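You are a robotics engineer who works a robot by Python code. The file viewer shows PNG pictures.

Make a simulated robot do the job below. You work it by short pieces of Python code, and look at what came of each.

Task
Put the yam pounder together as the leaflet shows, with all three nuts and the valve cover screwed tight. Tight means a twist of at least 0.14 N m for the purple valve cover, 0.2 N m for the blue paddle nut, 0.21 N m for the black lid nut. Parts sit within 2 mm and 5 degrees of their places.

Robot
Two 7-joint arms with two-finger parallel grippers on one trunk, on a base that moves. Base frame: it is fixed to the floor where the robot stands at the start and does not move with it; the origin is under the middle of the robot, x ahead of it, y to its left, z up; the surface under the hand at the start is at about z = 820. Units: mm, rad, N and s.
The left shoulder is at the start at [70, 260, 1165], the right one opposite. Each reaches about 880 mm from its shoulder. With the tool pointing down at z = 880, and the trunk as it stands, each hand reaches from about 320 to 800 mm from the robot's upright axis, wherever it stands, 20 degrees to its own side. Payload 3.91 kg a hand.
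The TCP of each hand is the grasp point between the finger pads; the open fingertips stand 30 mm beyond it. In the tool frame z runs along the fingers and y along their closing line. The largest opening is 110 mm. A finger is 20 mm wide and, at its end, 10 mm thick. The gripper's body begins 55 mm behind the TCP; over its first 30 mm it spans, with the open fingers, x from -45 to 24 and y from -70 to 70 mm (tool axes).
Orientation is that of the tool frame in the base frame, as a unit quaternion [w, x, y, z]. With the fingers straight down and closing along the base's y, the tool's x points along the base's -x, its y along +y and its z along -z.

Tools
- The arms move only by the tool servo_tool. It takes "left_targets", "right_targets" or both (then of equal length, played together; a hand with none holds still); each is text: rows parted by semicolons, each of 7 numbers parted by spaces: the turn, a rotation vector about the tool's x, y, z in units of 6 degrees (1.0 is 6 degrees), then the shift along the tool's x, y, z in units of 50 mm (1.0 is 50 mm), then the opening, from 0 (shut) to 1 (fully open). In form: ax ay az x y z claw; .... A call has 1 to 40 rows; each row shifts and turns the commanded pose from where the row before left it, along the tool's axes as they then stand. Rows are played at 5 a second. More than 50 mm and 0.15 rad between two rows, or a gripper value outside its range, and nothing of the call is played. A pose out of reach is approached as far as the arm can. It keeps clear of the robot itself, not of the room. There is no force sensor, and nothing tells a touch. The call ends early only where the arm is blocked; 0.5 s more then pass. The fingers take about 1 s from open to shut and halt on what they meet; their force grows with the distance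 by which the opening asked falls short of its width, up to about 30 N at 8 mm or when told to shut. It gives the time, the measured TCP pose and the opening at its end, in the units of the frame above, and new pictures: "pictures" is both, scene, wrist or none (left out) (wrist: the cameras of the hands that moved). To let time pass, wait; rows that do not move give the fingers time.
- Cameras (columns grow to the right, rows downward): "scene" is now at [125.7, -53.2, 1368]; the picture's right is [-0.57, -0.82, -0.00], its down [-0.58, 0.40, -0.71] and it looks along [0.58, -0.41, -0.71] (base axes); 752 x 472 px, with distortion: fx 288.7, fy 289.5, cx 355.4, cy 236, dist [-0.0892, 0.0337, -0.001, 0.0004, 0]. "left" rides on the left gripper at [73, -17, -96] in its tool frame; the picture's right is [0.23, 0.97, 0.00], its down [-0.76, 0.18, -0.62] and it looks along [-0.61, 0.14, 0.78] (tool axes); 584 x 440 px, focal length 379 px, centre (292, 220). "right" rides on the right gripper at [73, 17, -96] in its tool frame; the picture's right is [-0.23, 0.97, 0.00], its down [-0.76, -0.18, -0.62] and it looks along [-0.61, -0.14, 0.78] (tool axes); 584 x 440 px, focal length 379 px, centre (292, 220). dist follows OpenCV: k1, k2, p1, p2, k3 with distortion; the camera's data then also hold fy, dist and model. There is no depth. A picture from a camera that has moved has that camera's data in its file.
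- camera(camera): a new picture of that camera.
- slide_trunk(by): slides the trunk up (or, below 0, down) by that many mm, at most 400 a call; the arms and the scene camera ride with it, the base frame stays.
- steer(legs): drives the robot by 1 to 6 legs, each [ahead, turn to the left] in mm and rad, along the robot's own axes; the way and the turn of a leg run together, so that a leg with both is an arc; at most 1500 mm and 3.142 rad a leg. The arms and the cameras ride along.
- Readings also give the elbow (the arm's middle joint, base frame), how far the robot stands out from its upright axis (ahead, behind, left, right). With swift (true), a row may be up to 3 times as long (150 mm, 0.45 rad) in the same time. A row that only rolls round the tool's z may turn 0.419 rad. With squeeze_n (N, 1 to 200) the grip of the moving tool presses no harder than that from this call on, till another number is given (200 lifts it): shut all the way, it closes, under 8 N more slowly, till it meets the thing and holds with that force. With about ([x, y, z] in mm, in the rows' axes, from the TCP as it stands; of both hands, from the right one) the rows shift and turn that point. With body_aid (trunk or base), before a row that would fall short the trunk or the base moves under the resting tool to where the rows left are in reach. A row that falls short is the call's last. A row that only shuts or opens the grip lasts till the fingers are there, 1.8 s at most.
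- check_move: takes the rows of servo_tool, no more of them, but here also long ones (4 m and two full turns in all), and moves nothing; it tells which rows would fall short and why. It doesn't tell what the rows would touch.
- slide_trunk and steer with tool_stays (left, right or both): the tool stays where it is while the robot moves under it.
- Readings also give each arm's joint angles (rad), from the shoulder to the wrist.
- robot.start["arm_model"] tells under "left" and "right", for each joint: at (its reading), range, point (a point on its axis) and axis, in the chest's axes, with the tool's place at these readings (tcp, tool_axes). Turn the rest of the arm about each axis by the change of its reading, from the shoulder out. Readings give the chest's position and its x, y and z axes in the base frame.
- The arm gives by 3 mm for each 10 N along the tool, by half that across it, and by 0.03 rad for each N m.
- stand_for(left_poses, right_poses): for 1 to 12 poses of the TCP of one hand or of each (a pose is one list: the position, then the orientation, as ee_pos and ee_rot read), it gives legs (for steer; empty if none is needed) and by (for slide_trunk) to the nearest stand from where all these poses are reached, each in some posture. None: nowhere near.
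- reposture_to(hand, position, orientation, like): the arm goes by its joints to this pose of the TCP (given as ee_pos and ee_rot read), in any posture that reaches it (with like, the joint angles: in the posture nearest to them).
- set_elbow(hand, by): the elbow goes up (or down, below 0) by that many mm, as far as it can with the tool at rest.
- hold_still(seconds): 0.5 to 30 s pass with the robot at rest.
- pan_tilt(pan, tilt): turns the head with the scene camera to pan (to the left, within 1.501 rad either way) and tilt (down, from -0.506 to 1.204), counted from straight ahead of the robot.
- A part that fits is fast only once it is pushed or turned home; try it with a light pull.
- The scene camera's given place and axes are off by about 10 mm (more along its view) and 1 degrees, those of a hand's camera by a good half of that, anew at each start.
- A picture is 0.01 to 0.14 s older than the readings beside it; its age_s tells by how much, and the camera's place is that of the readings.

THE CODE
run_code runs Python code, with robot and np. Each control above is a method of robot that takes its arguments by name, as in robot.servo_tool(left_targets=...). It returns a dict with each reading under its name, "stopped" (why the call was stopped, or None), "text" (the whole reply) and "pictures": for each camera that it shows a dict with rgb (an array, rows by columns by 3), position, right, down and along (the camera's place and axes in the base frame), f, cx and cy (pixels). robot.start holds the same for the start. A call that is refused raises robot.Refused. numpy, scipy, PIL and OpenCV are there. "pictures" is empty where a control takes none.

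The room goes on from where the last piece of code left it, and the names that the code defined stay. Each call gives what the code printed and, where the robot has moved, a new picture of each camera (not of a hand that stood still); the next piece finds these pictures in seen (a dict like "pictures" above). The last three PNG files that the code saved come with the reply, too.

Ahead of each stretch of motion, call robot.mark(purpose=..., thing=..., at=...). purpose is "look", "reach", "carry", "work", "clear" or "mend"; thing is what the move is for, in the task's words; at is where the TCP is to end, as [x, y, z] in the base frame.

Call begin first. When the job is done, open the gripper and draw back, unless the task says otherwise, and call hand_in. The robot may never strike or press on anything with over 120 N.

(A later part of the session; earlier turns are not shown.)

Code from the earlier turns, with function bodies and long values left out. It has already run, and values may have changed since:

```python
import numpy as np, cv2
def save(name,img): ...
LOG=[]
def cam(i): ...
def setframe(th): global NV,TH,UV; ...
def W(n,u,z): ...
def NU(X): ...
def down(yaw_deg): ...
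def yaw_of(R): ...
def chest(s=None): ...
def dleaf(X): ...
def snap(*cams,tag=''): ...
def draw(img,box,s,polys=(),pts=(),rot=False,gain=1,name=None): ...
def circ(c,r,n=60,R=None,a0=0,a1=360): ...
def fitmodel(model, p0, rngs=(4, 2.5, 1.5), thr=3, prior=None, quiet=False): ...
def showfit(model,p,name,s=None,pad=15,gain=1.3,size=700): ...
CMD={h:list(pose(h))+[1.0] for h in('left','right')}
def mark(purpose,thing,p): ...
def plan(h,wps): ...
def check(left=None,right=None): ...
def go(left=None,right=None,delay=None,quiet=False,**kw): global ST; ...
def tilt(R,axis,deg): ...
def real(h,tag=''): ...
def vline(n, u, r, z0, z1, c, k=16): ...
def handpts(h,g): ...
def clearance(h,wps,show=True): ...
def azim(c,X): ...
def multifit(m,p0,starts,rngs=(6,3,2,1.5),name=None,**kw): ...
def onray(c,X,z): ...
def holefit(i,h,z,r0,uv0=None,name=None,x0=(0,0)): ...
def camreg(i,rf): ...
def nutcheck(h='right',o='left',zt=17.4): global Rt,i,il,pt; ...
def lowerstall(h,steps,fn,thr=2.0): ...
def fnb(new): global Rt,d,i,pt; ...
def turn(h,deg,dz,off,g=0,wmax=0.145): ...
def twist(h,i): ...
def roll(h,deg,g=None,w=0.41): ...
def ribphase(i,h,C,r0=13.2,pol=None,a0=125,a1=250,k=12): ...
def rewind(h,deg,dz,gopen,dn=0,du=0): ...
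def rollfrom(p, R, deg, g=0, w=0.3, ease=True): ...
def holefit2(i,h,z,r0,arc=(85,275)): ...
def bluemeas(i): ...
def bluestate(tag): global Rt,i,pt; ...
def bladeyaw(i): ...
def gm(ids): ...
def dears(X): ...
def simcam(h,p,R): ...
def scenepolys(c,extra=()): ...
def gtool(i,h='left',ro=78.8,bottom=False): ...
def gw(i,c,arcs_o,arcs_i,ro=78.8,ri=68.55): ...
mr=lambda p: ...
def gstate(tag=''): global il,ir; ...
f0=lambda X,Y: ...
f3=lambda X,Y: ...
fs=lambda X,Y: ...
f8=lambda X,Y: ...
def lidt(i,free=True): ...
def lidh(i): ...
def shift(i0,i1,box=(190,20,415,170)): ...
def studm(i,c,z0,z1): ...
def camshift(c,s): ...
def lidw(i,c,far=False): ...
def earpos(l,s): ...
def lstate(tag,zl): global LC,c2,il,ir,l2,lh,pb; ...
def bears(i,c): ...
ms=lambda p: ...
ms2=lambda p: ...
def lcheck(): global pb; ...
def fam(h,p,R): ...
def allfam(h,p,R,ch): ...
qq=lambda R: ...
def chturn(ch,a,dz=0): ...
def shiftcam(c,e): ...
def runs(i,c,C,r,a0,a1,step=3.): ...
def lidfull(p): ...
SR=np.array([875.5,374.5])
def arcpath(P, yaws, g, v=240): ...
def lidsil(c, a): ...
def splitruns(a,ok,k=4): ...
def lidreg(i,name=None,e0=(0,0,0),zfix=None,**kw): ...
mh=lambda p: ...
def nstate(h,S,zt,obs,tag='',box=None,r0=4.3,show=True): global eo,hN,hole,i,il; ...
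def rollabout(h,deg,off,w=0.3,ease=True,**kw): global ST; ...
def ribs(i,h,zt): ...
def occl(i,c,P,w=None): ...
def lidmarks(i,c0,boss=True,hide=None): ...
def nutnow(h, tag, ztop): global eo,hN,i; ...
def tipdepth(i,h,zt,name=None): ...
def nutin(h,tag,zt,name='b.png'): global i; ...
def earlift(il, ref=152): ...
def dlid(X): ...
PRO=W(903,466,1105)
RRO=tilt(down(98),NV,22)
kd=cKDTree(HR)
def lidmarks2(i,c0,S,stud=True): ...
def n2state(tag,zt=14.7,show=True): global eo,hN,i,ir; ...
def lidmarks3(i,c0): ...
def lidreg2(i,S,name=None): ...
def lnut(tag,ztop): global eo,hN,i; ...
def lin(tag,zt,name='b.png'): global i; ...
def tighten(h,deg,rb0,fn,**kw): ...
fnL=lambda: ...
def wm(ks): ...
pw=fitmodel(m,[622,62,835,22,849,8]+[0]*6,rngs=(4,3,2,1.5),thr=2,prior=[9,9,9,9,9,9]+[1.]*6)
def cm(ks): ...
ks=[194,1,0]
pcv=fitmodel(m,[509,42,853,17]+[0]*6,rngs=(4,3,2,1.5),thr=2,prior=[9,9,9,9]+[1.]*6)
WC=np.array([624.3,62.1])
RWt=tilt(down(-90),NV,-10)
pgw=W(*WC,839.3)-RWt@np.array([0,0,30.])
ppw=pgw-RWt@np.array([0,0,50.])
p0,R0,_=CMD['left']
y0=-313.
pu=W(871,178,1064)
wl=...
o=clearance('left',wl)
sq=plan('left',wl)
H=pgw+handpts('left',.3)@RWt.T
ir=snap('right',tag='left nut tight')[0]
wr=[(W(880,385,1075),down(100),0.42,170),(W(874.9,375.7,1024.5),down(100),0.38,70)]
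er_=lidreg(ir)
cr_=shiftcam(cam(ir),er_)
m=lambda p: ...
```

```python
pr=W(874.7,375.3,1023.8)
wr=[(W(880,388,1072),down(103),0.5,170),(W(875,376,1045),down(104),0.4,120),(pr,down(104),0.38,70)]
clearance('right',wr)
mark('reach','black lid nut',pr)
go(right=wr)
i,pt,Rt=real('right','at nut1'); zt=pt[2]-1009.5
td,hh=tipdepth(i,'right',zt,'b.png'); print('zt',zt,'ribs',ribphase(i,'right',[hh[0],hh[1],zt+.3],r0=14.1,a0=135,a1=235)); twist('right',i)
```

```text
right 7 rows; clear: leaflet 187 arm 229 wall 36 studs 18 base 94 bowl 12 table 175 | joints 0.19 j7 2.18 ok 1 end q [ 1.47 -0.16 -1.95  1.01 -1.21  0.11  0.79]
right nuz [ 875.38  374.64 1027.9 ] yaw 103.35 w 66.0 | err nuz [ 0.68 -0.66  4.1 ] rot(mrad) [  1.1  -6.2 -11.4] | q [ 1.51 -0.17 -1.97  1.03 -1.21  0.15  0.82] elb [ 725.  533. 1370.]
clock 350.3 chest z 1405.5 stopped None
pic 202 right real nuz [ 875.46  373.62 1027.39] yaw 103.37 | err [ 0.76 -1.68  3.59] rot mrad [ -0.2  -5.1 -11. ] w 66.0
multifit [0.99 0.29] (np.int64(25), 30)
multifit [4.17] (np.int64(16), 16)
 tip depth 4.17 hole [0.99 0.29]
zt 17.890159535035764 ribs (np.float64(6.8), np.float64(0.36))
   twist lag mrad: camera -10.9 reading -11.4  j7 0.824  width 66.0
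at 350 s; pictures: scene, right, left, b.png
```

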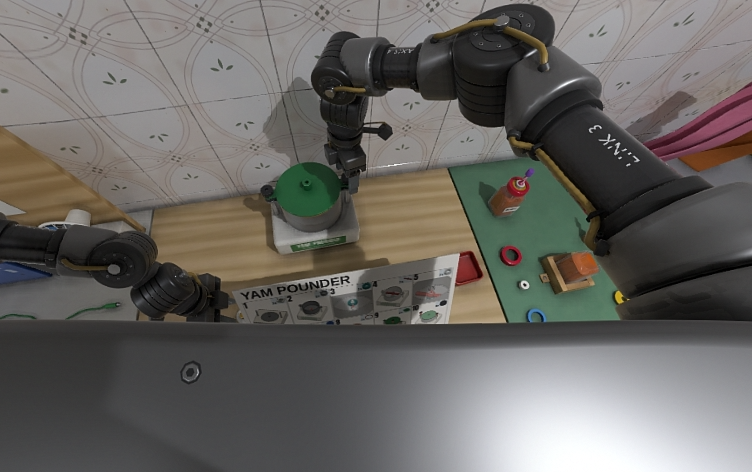

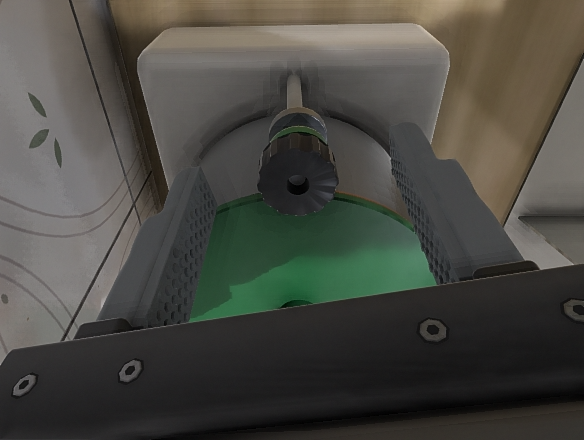

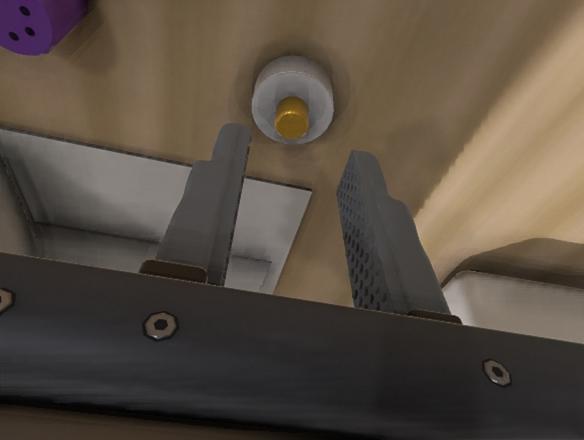

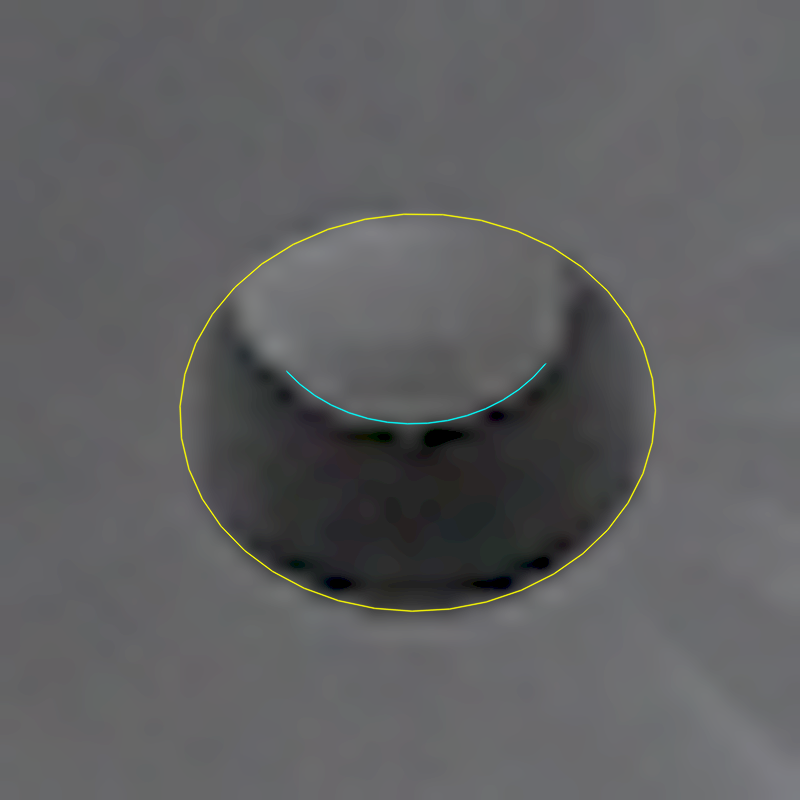

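```python
p0,R0,_=CMD['right']; d=R0@np.array([0.9,0.45,2.3]); p1=p0+d
mark('reach','black lid nut',p1)
go(right=[(p1,None,0.36,15),(None,None,0)],squeeze_n=200)
def rin(tag):
    global i
    i,pt,Rt=real('right',tag); zt=pt[2]-1009.5; td,hh=tipdepth(i,'right',zt,'b.png'); rb=ribphase(i,'right',[hh[0],hh[1],zt+.3],r0=14.1,a0=135,a1=235); print(' ribs',rb); twist('right',i); return td,rb[0]
td,rb=rin('nut1 regripped'); THING='black lid nut'; fnR=lambda:rin('nut1 tighten')
for k in range(4):
    rb,slip=tighten('right',16,rb,fnR)
    if slip>8: break
```

```text
right nuz [ 875.31  375.31 1026.  ] yaw 103.35 w 28.9 | err nuz [ 0.83 -0.98  4.5 ] rot(mrad) [  1.1  -6.2 -11.4] | q [ 1.52 -0.17 -2.    1.03 -1.18  0.17  0.84] elb [ 720.  535. 1372.]
clock 351.6 chest z 1406.6 stopped None
pic 203 right real nuz [ 875.55  374.83 1025.5 ] yaw 103.38 | err [ 1.07 -1.46  4.  ] rot mrad [  0.9  -6.6 -10.7] w 28.9
multifit [-0.63 -0.13] (np.int64(27), 30)
multifit [4.29] (np.int64(16), 16)
 tip depth 4.29 hole [-0.63 -0.13]
 ribs (np.float64(7.2), np.float64(0.34))
   twist lag mrad: camera -10.6 reading -11.4  j7 0.838  width 28.9
pic 204 right real nuz [ 875.04  374.9  1025.89] yaw 88.06 | err [ 0.56 -1.38  4.39] rot mrad [1.3 0.3 1.1] w 28.0
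multifit [-0.62 -0.22] (np.int64(26), 30)
multifit [4.32] (np.int64(16), 16)
 tip depth 4.32 hole [-0.62 -0.22]
 ribs (np.float64(-0.9), np.float64(0.24))
   twist lag mrad: camera 1.0 reading 1.3  j7 1.075  width 28.0
  turned 16, slip 8.1, nut followed 7.9, tip depth 4.32
at 353 s; pictures: scene, right, b.png
```

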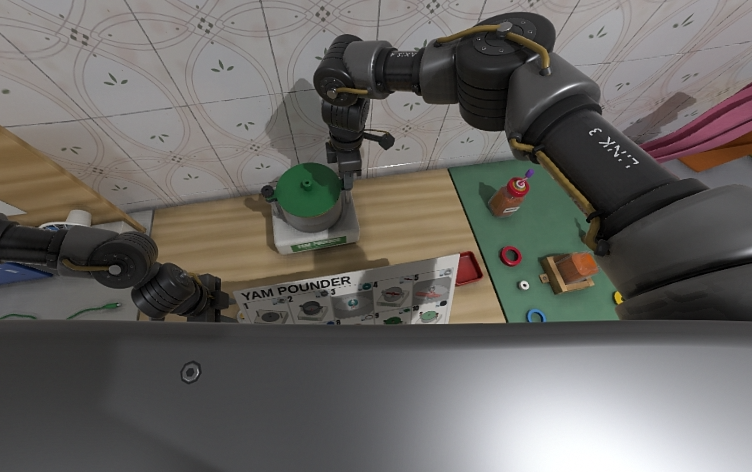

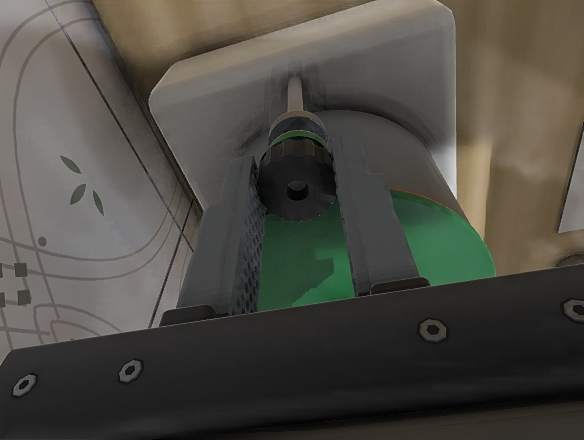

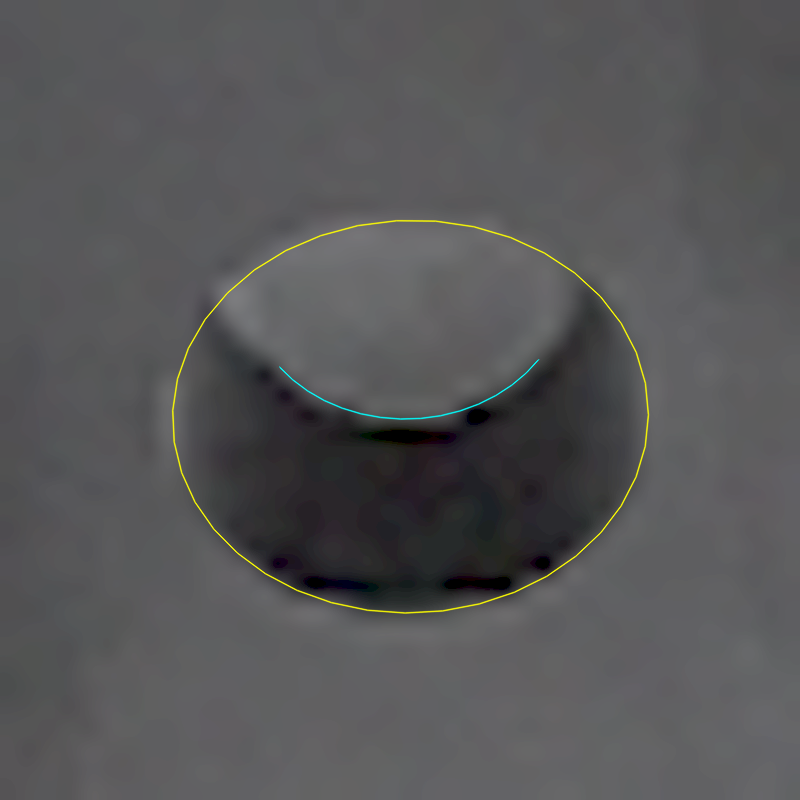

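```python
rb,slip=tighten('right',13,rb,fnR)
```

```text
pic 205 right real nuz [ 874.59  375.04 1025.57] yaw 75.19 | err [ 0.11 -1.24  4.07] rot mrad [ 0.9 -0.9  3.4] w 28.4
multifit [-0.97 -0.2 ] (np.int64(23), 30)
multifit [4.28] (np.int64(16), 16)
 tip depth 4.28 hole [-0.97 -0.2 ]
 ribs (np.float64(-6.0), np.float64(0.18))
   twist lag mrad: camera 3.4 reading 3.1  j7 1.283  width 28.4
  turned 13, slip 5.1, nut followed 7.9, tip depth 4.28
at 354 s; pictures: scene, right, b.png
```

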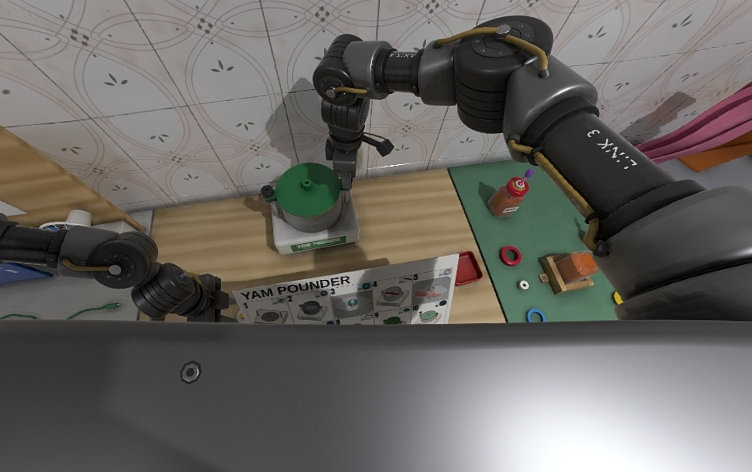

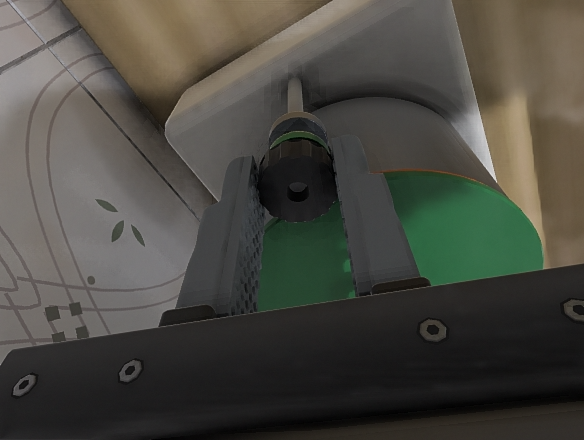

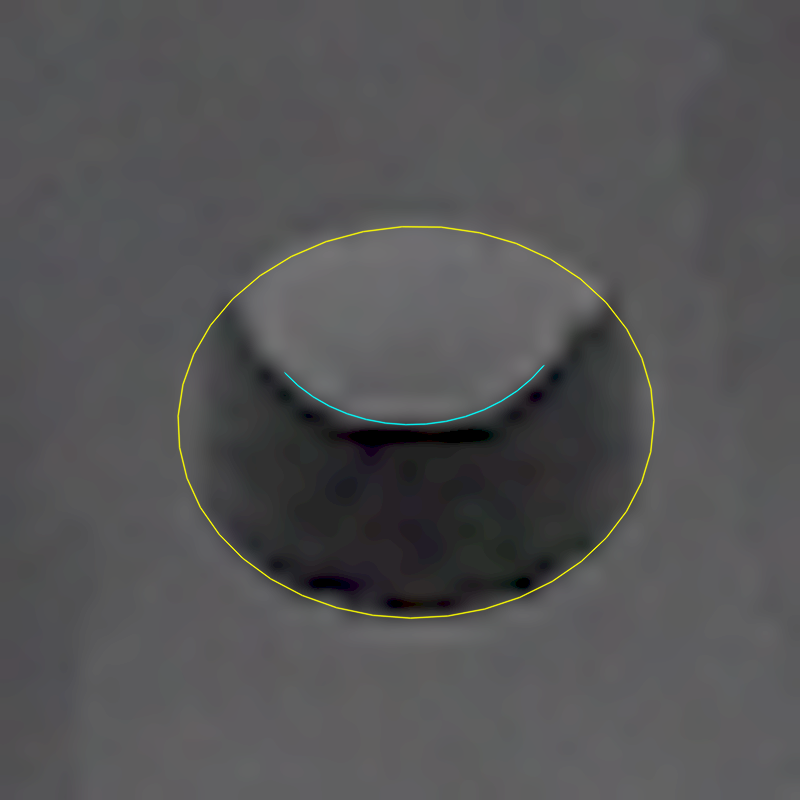

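```python
rb,slip=tighten('right',14,rb,fnR)
```

```text
pic 206 right real nuz [ 875.45  374.66 1025.66] yaw 60.32 | err [ 0.96 -1.62  4.16] rot mrad [  1.6  -0.2 -11.9] w 28.9
multifit [-0.86 -0.24] (np.int64(24), 30)
multifit [4.27] (np.int64(16), 16)
 tip depth 4.27 hole [-0.86 -0.24]
 ribs (np.float64(10.0), np.float64(0.26))
   twist lag mrad: camera -12.2 reading -10.8  j7 1.536  width 28.9
  turned 14, slip 14.0, nut followed 0.0, tip depth 4.27
at 355 s; pictures: scene, right, b.png
```

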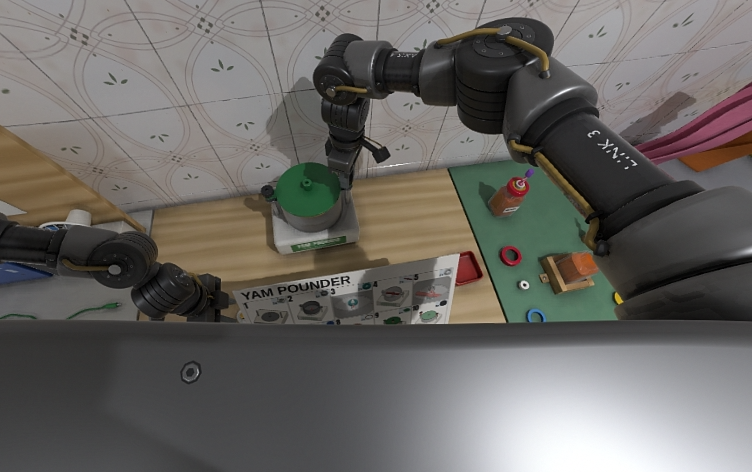

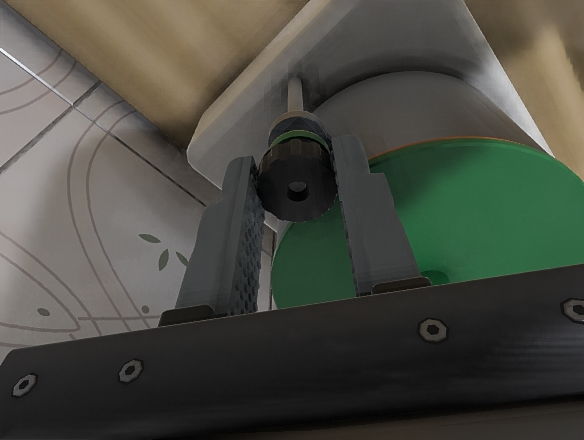

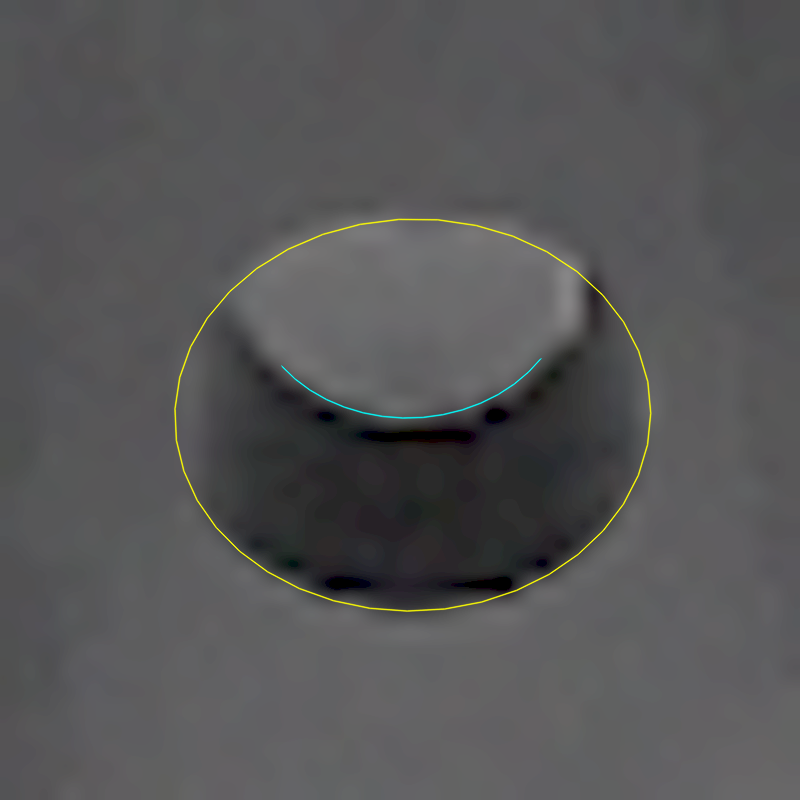

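```python
print('ppw',NU(ppw),'pgw',NU(pgw),'WC',WC, 'cmd',NU(CMD['left'][0]))
i,pL,RL=real('left','above weight')
m=wm([i]); 
pw=multifit(m,[624.3,62.1,834.5,20,847.5,7.5,0,0],[np.array([a,b,0,0,0,0,0,0.]) for a,b in((0,0),(2,0),(-2,0),(0,2),(0,-2))],rngs=(5,3,2,1.5),thr=2,prior=[6,6,.5,.3,.7,.3,1e-3,1e-3],name='a.png')
save('b.png',cv2.resize(LOG[i]['rgb'],None,fx=2,fy=2,interpolation=cv2.INTER_CUBIC))
print('tip centre real',NU(pL+RL[:,2]*30), 'axis',NU(RL[:,2]))
```

```text
ppw [624.3   48.21 918.08] pgw [624.3   56.89 868.84] WC [624.3  62.1] cmd [624.3   48.21 918.08]
pic 207 left real nuz [624.17  45.43 915.6 ] yaw -90.05 | err [-0.13 -2.78 -2.48] rot mrad [-0.1  1.4 -0.6] w 36.0
multifit [623.12  60.82 837.17  19.6  850.24   7.42   0.     0.  ] (np.int64(54), 72)
tip centre real [624.21  50.64 886.06] axis [ 0.    0.17 -0.98]
at 355 s; pictures: a.png, b.png
```

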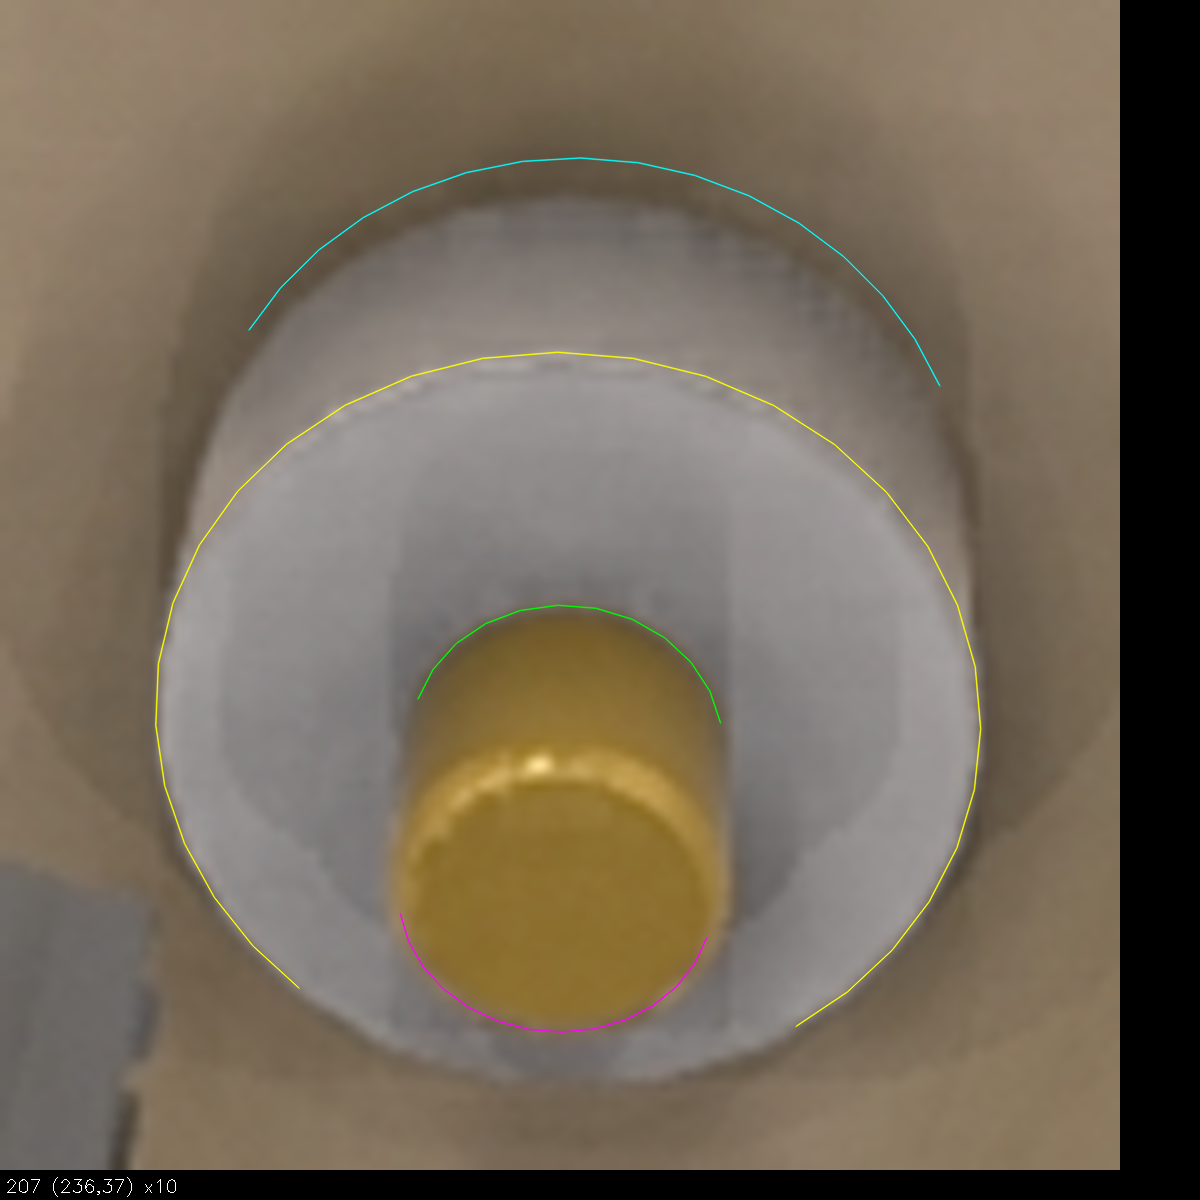

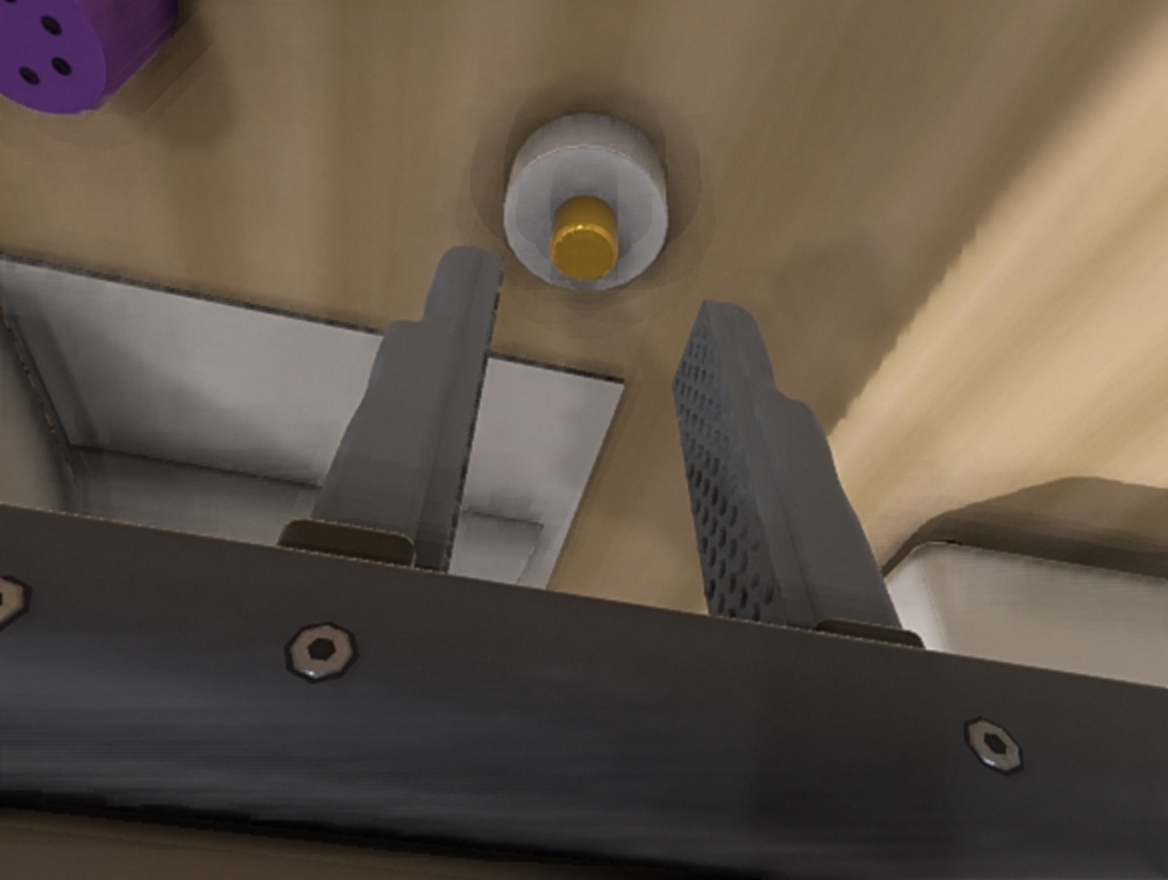

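```python
def wreg(i,name=None,WC=(624.3,62.1),zh=834.5,rh=20.,zw=847.5,rw=7.5):
    c0=cam(i)
    def m(e):
        c=shiftcam(c0,e); n,u=WC; az=azim(c,W(n,u,830))
        return [(i,c,circ(W(n,u,zh),rh,36,a0=az+50,a1=az+310),None),(i,c,circ(W(n,u,818.3),rh,16,a0=az-55,a1=az+55),None),
                (i,c,circ(W(n,u,zw-.3),rw-.3,14,a0=az+100,a1=az+260),[-.7,0,.7]),(i,c,circ(W(n,u,zh),rw,12,a0=az-75,a1=az+75),[-.5,0,1])]
    e=multifit(m,[0,0,0],[np.array([a,b,c_]) for a,b in((0,0),(1.5,0),(-1.5,0),(0,2),(0,-2)) for c_ in(0,-2.)],rngs=(4,2.5,1.5),thr=2,prior=[4,4,3])
    if name: showfit(m,e,name,size=1200)
    return e
e=wreg(207,'a.png'); e2=wreg(200)
print('tip centre vs nominal weight',NU(pL+RL[:,2]*30)+e)
```

```text
multifit [ 0.69 -1.5   1.44] (np.int64(65), 78)
multifit [-0.04 -2.52  2.07] (np.int64(66), 78)
tip centre vs nominal weight [624.9   49.14 887.5 ]
at 355 s; pictures: a.png
```

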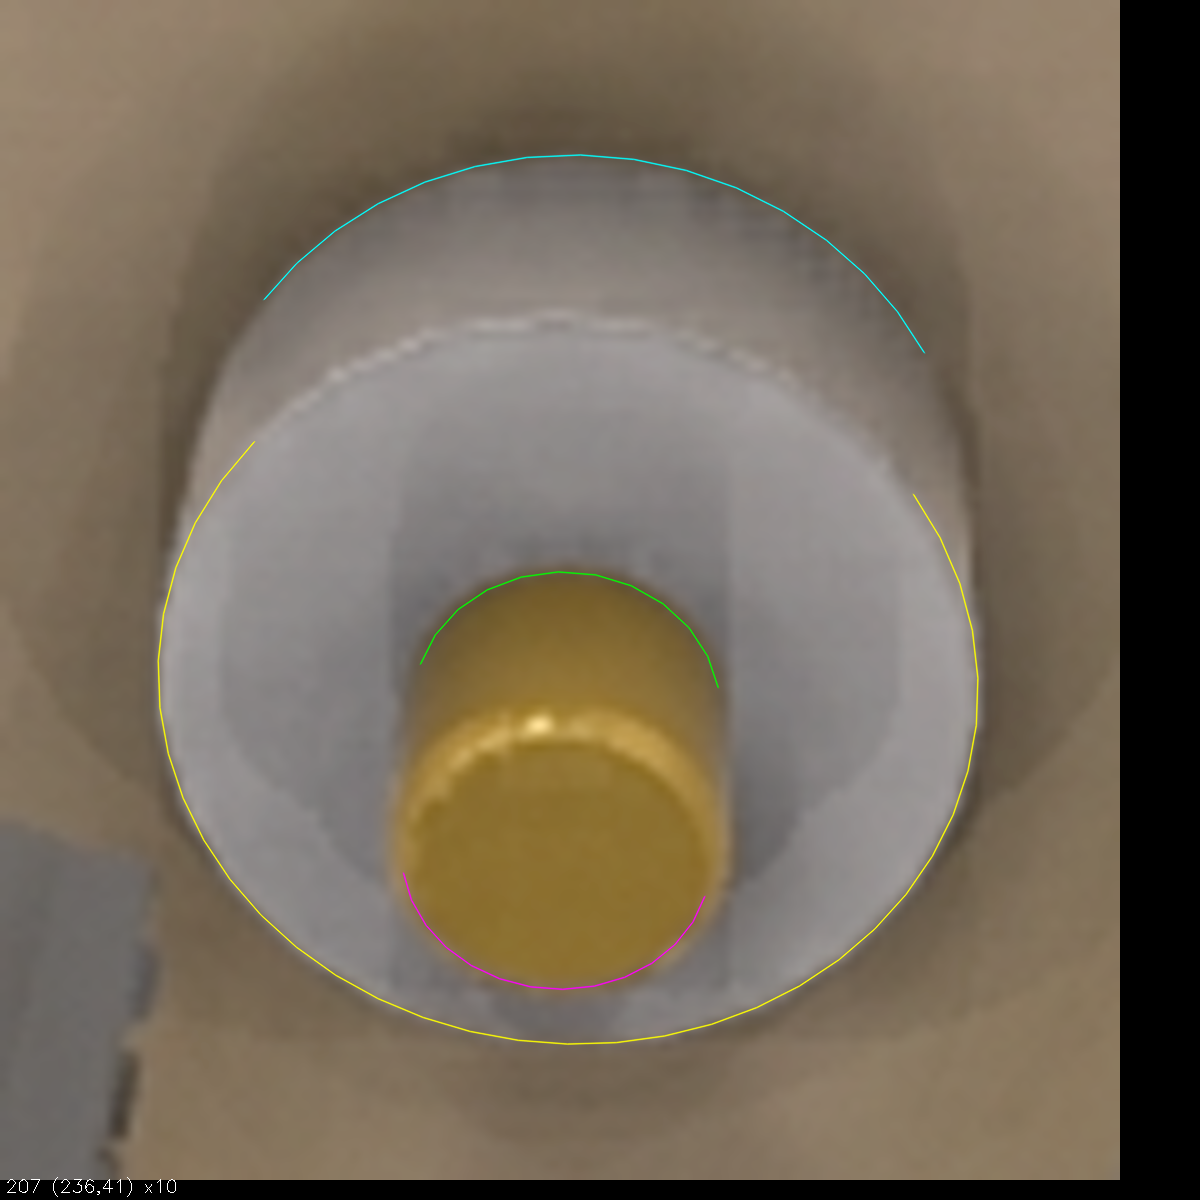

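```python
pgw2=pgw+W(-0.6,4.0,0.5)
p,R,g=CMD['right']
wr=[(p+W(0,0,3),R,0),(None,None,0.4),(p+W(0,0,28),R,0.4,150),(p+W(2,6,55),tilt(down(68),NV,3),0.45,200),(PRO,RRO,0.6,200)]
wl=[(pgw2+W(0,-2,14),RWt,0.30,120),(pgw2,RWt,0.30,50)]
o=clearance('right',wr); o=clearance('left',wl)
print(check(left=wl,right=wr))
print(NU(PRO),yaw_of(RRO))
```

```text
right 9 rows; clear: leaflet 172 arm 228 wall 33 studs 4 base 93 bowl 10 table 174 | joints 0.18 j7 1.45 ok 1 end q [ 1.6   0.25 -1.85  1.25 -1.02  0.36  0.76]
left 4 rows; clear: leaflet 36 arm 52 wall 315 studs 190 base 113 bowl 175 table 19 | joints 0.28 j7 1.92 ok 1 end q [ 1.01  0.9  -2.17  2.11 -0.52 -0.7   1.  ]
every row is in reach
[ 903.  466. 1105.] 98.61917798205491
at 355 s; pictures: scene
```

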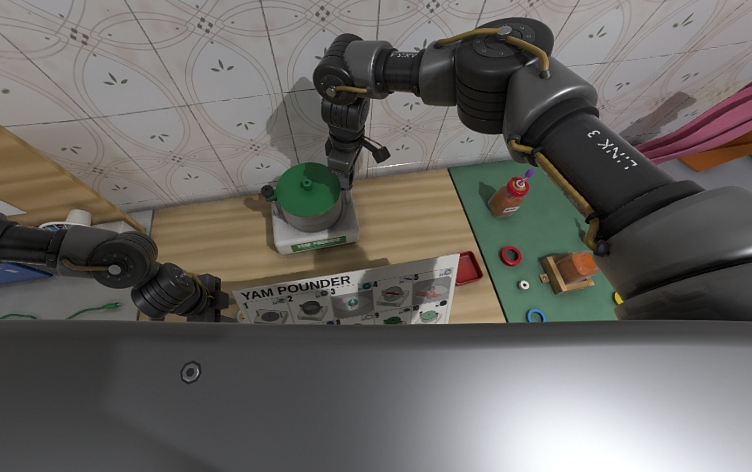

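```python
wr[-1]=(PRO,RRO,1.0,200)
mark('clear','black lid nut',PRO)
go(right=wr)
mark('reach','valve weight',pgw2)
go(left=wl)
i,pL,RL=real('left','at weight')
e=wreg(i,'a.png'); print('tip centre vs nominal weight',NU(pL+RL[:,2]*30)+e)
ir=snap('right',tag='observer')[0]; er=lidreg(ir,name='b.png',boss=2)
```

```text
right nuz [ 904.63  465.84 1108.7 ] yaw 98.17 w 109.9 | err nuz [ 1.63 -0.16  3.7 ] rot(mrad) [ 5.2 -4.5 -6.3] | q [ 1.63  0.24 -1.91  1.26 -0.96  0.39  0.81] elb [ 701.  691. 1421.]
clock 357.8 chest z 1407.9 stopped None
left nuz [623.72  60.88 868.2 ] yaw -90.04 w 32.8 | err nuz [ 0.02 -0.01 -1.14] rot(mrad) [-2.2  1.  -0.6] | q [ 0.99  0.91 -2.15  2.1  -0.5  -0.69  0.98] elb [ 689. -193. 1255.]
clock 358.9 chest z 1407.9 stopped None
pic 208 left real nuz [624.22  59.9  868.1 ] yaw -90.08 | err [ 0.52 -0.99 -1.24] rot mrad [-0.8  1.2 -1.1] w 32.8
multifit [-0.31 -1.55  1.6 ] (np.int64(56), 78)
tip centre vs nominal weight [623.95  63.59 840.16]
multifit [-1.99  0.3  -0.88] (np.int64(219), 249)
at 359 s; pictures: scene, right, left, a.png, b.png
```

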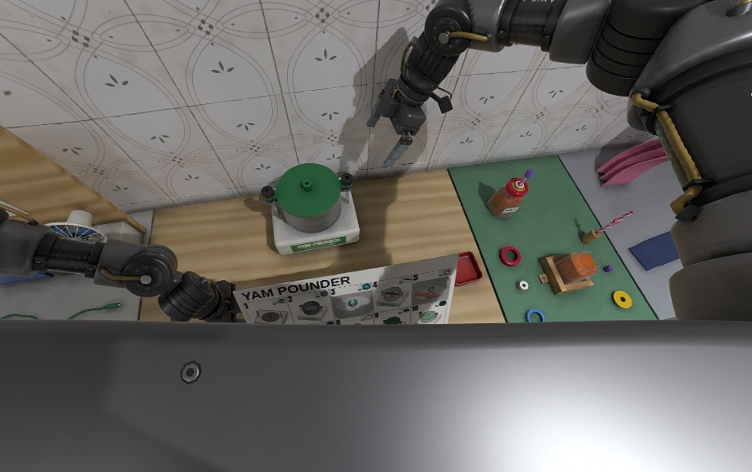

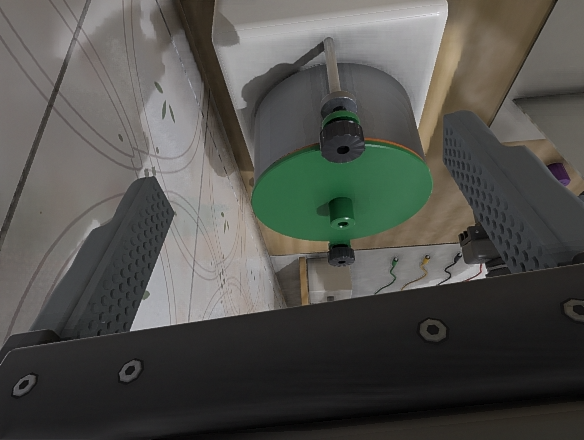

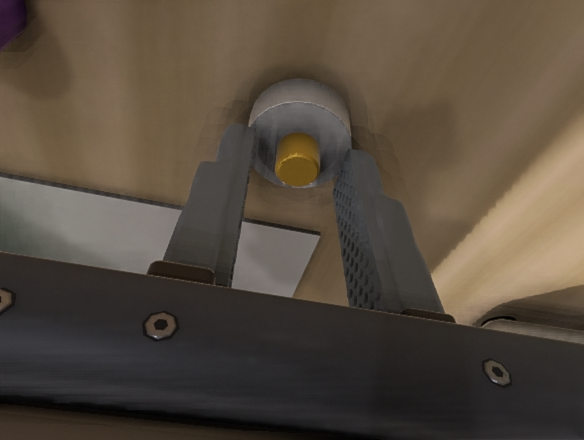

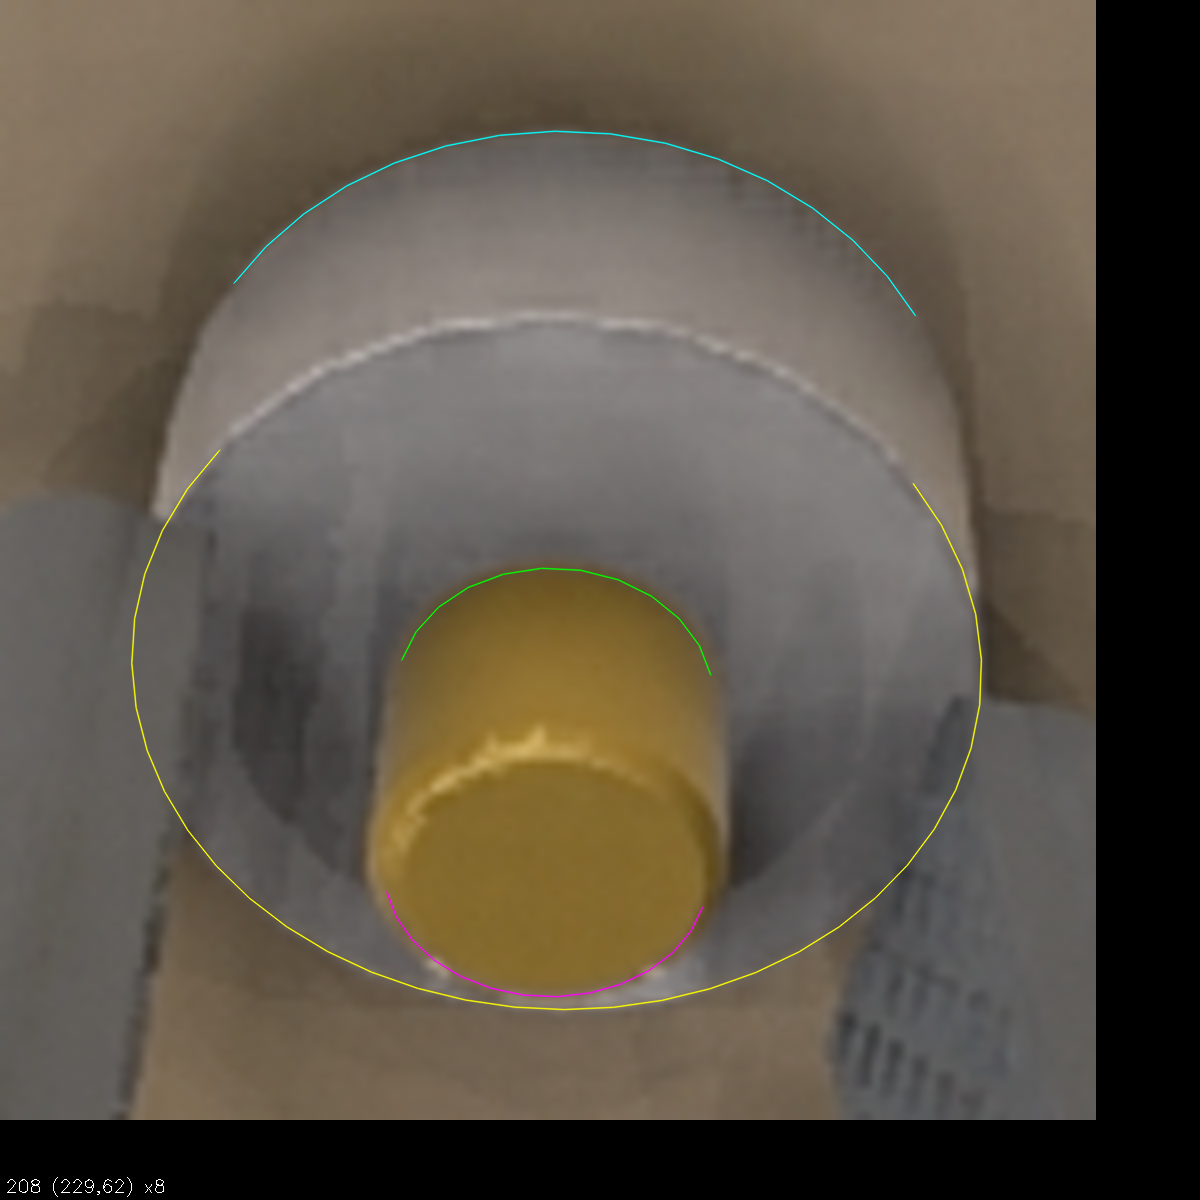

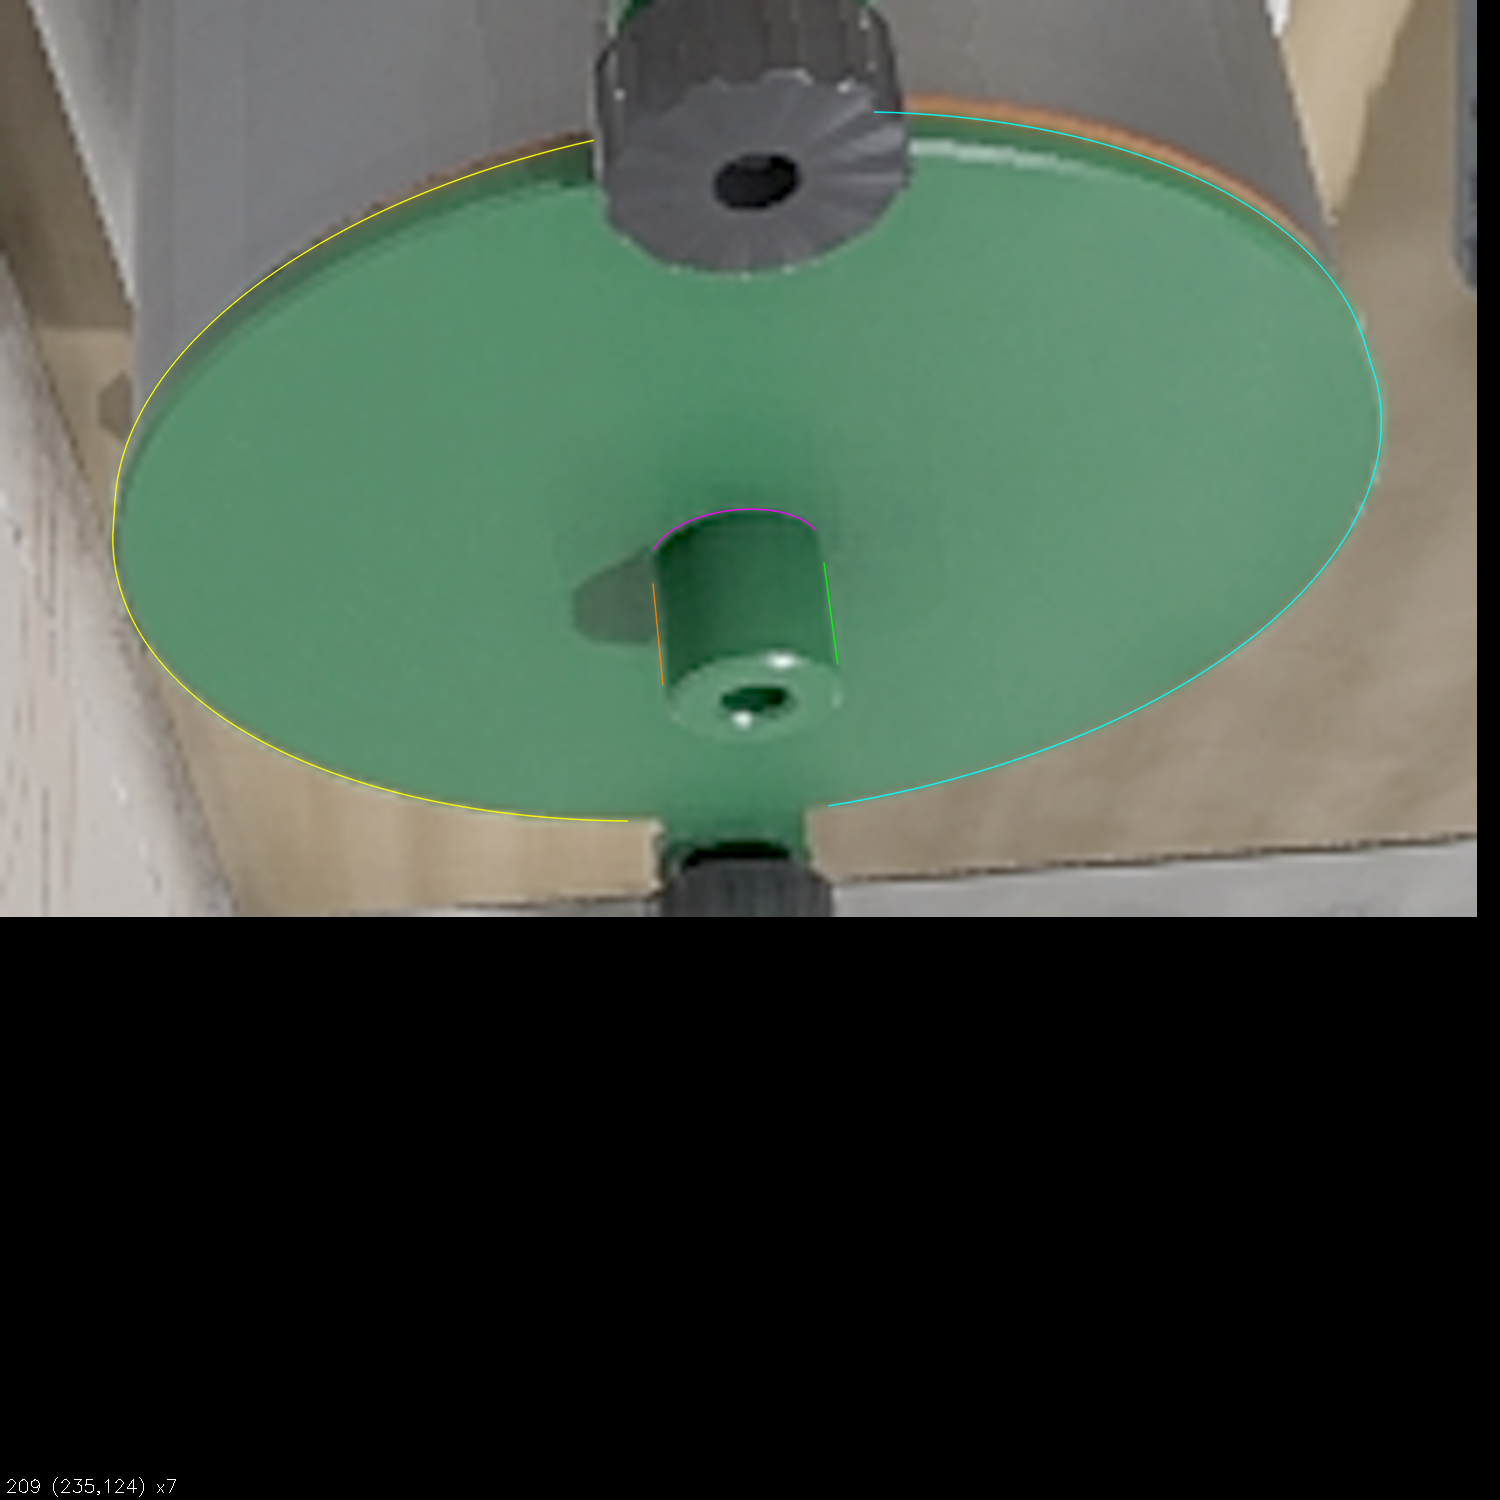

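```python
p,R,g=CMD['left']; p1=p+W(0.3,-0.5,-1.0)
mark('reach','valve weight',p1)
go(left=[(p1,R,0.24),(None,None,0)],squeeze_n=20)
iwg,pL,RL=real('left','weight gripped'); ewg=wreg(iwg,'a.png'); print('tip centre vs nominal weight',NU(pL+RL[:,2]*30)+ewg)
```

```text
left nuz [625.27  58.41 868.1 ] yaw -90.20 w 14.6 | err nuz [ 1.27 -1.98 -0.24] rot(mrad) [-1.  -0.4 -3.5] | q [ 0.99  0.91 -2.15  2.09 -0.5  -0.68  0.97] elb [ 689. -191. 1257.]
clock 360.4 chest z 1407.9 stopped None
pic 210 left real nuz [624.63  58.67 867.34] yaw -90.14 | err [ 0.63 -1.72 -1.  ] rot mrad [ 0.4  0.5 -2.3] w 14.6
multifit [ 0.55 -2.44  1.78] (np.int64(35), 78)
tip centre vs nominal weight [625.19  61.43 839.58]
at 360 s; pictures: scene, left, a.png
```

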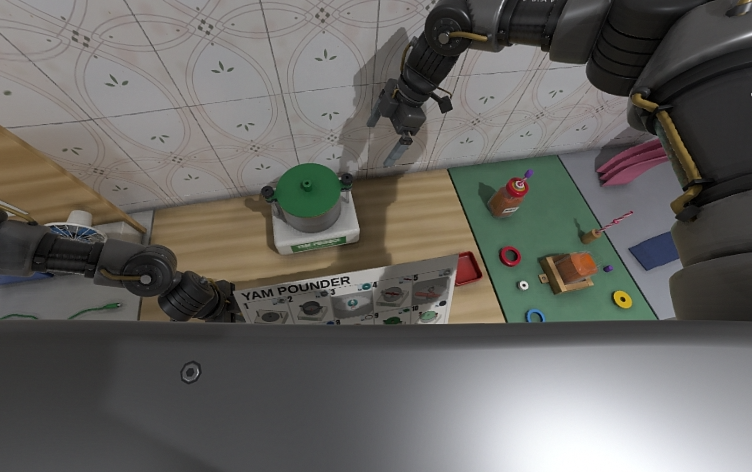

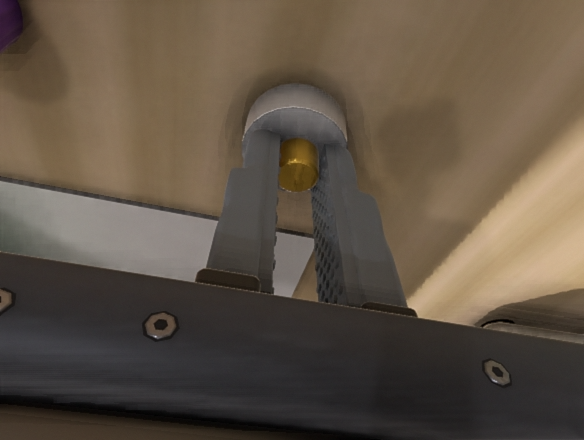

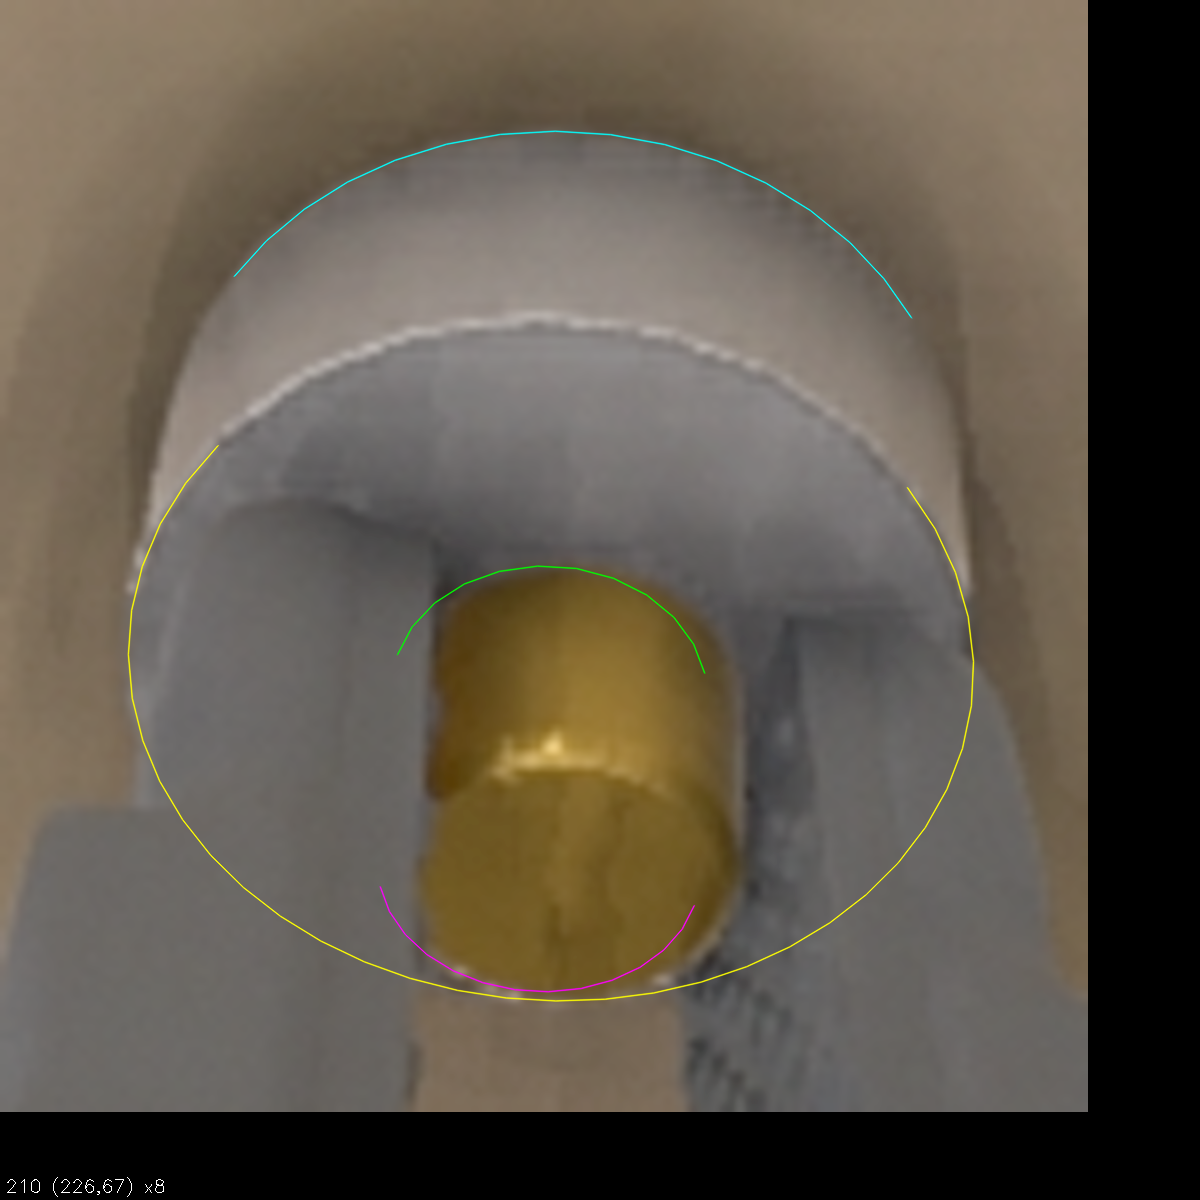

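```python
p,R,g=CMD['left']
PHOV=W(873,271,1070)
mark('carry','valve weight',PHOV)
go(left=[(p+W(0,0,10),R,0,40),(p+W(0,0,30),R,0,60)])
iwl,pL,RL=real('left','weight lifted')
save('a.png',draw(LOG[iwl]['rgb'],(220,40,380,220),7,gain=1.3))
```

```text
left nuz [624.45  58.81 896.8 ] yaw -90.20 w 14.6 | err nuz [ 0.45 -1.58 -1.54] rot(mrad) [-1.  -0.4 -3.5] | q [ 1.07  0.93 -2.16  2.2  -0.59 -0.7   1.06] elb [ 696. -200. 1273.]
clock 361.9 chest z 1404.7 stopped None
pic 211 left real nuz [626.11  59.6  895.73] yaw -90.10 | err [ 2.11 -0.79 -2.62] rot mrad [ 0.3 -0.2 -1.9] w 14.6
at 362 s; pictures: scene, left, a.png
```

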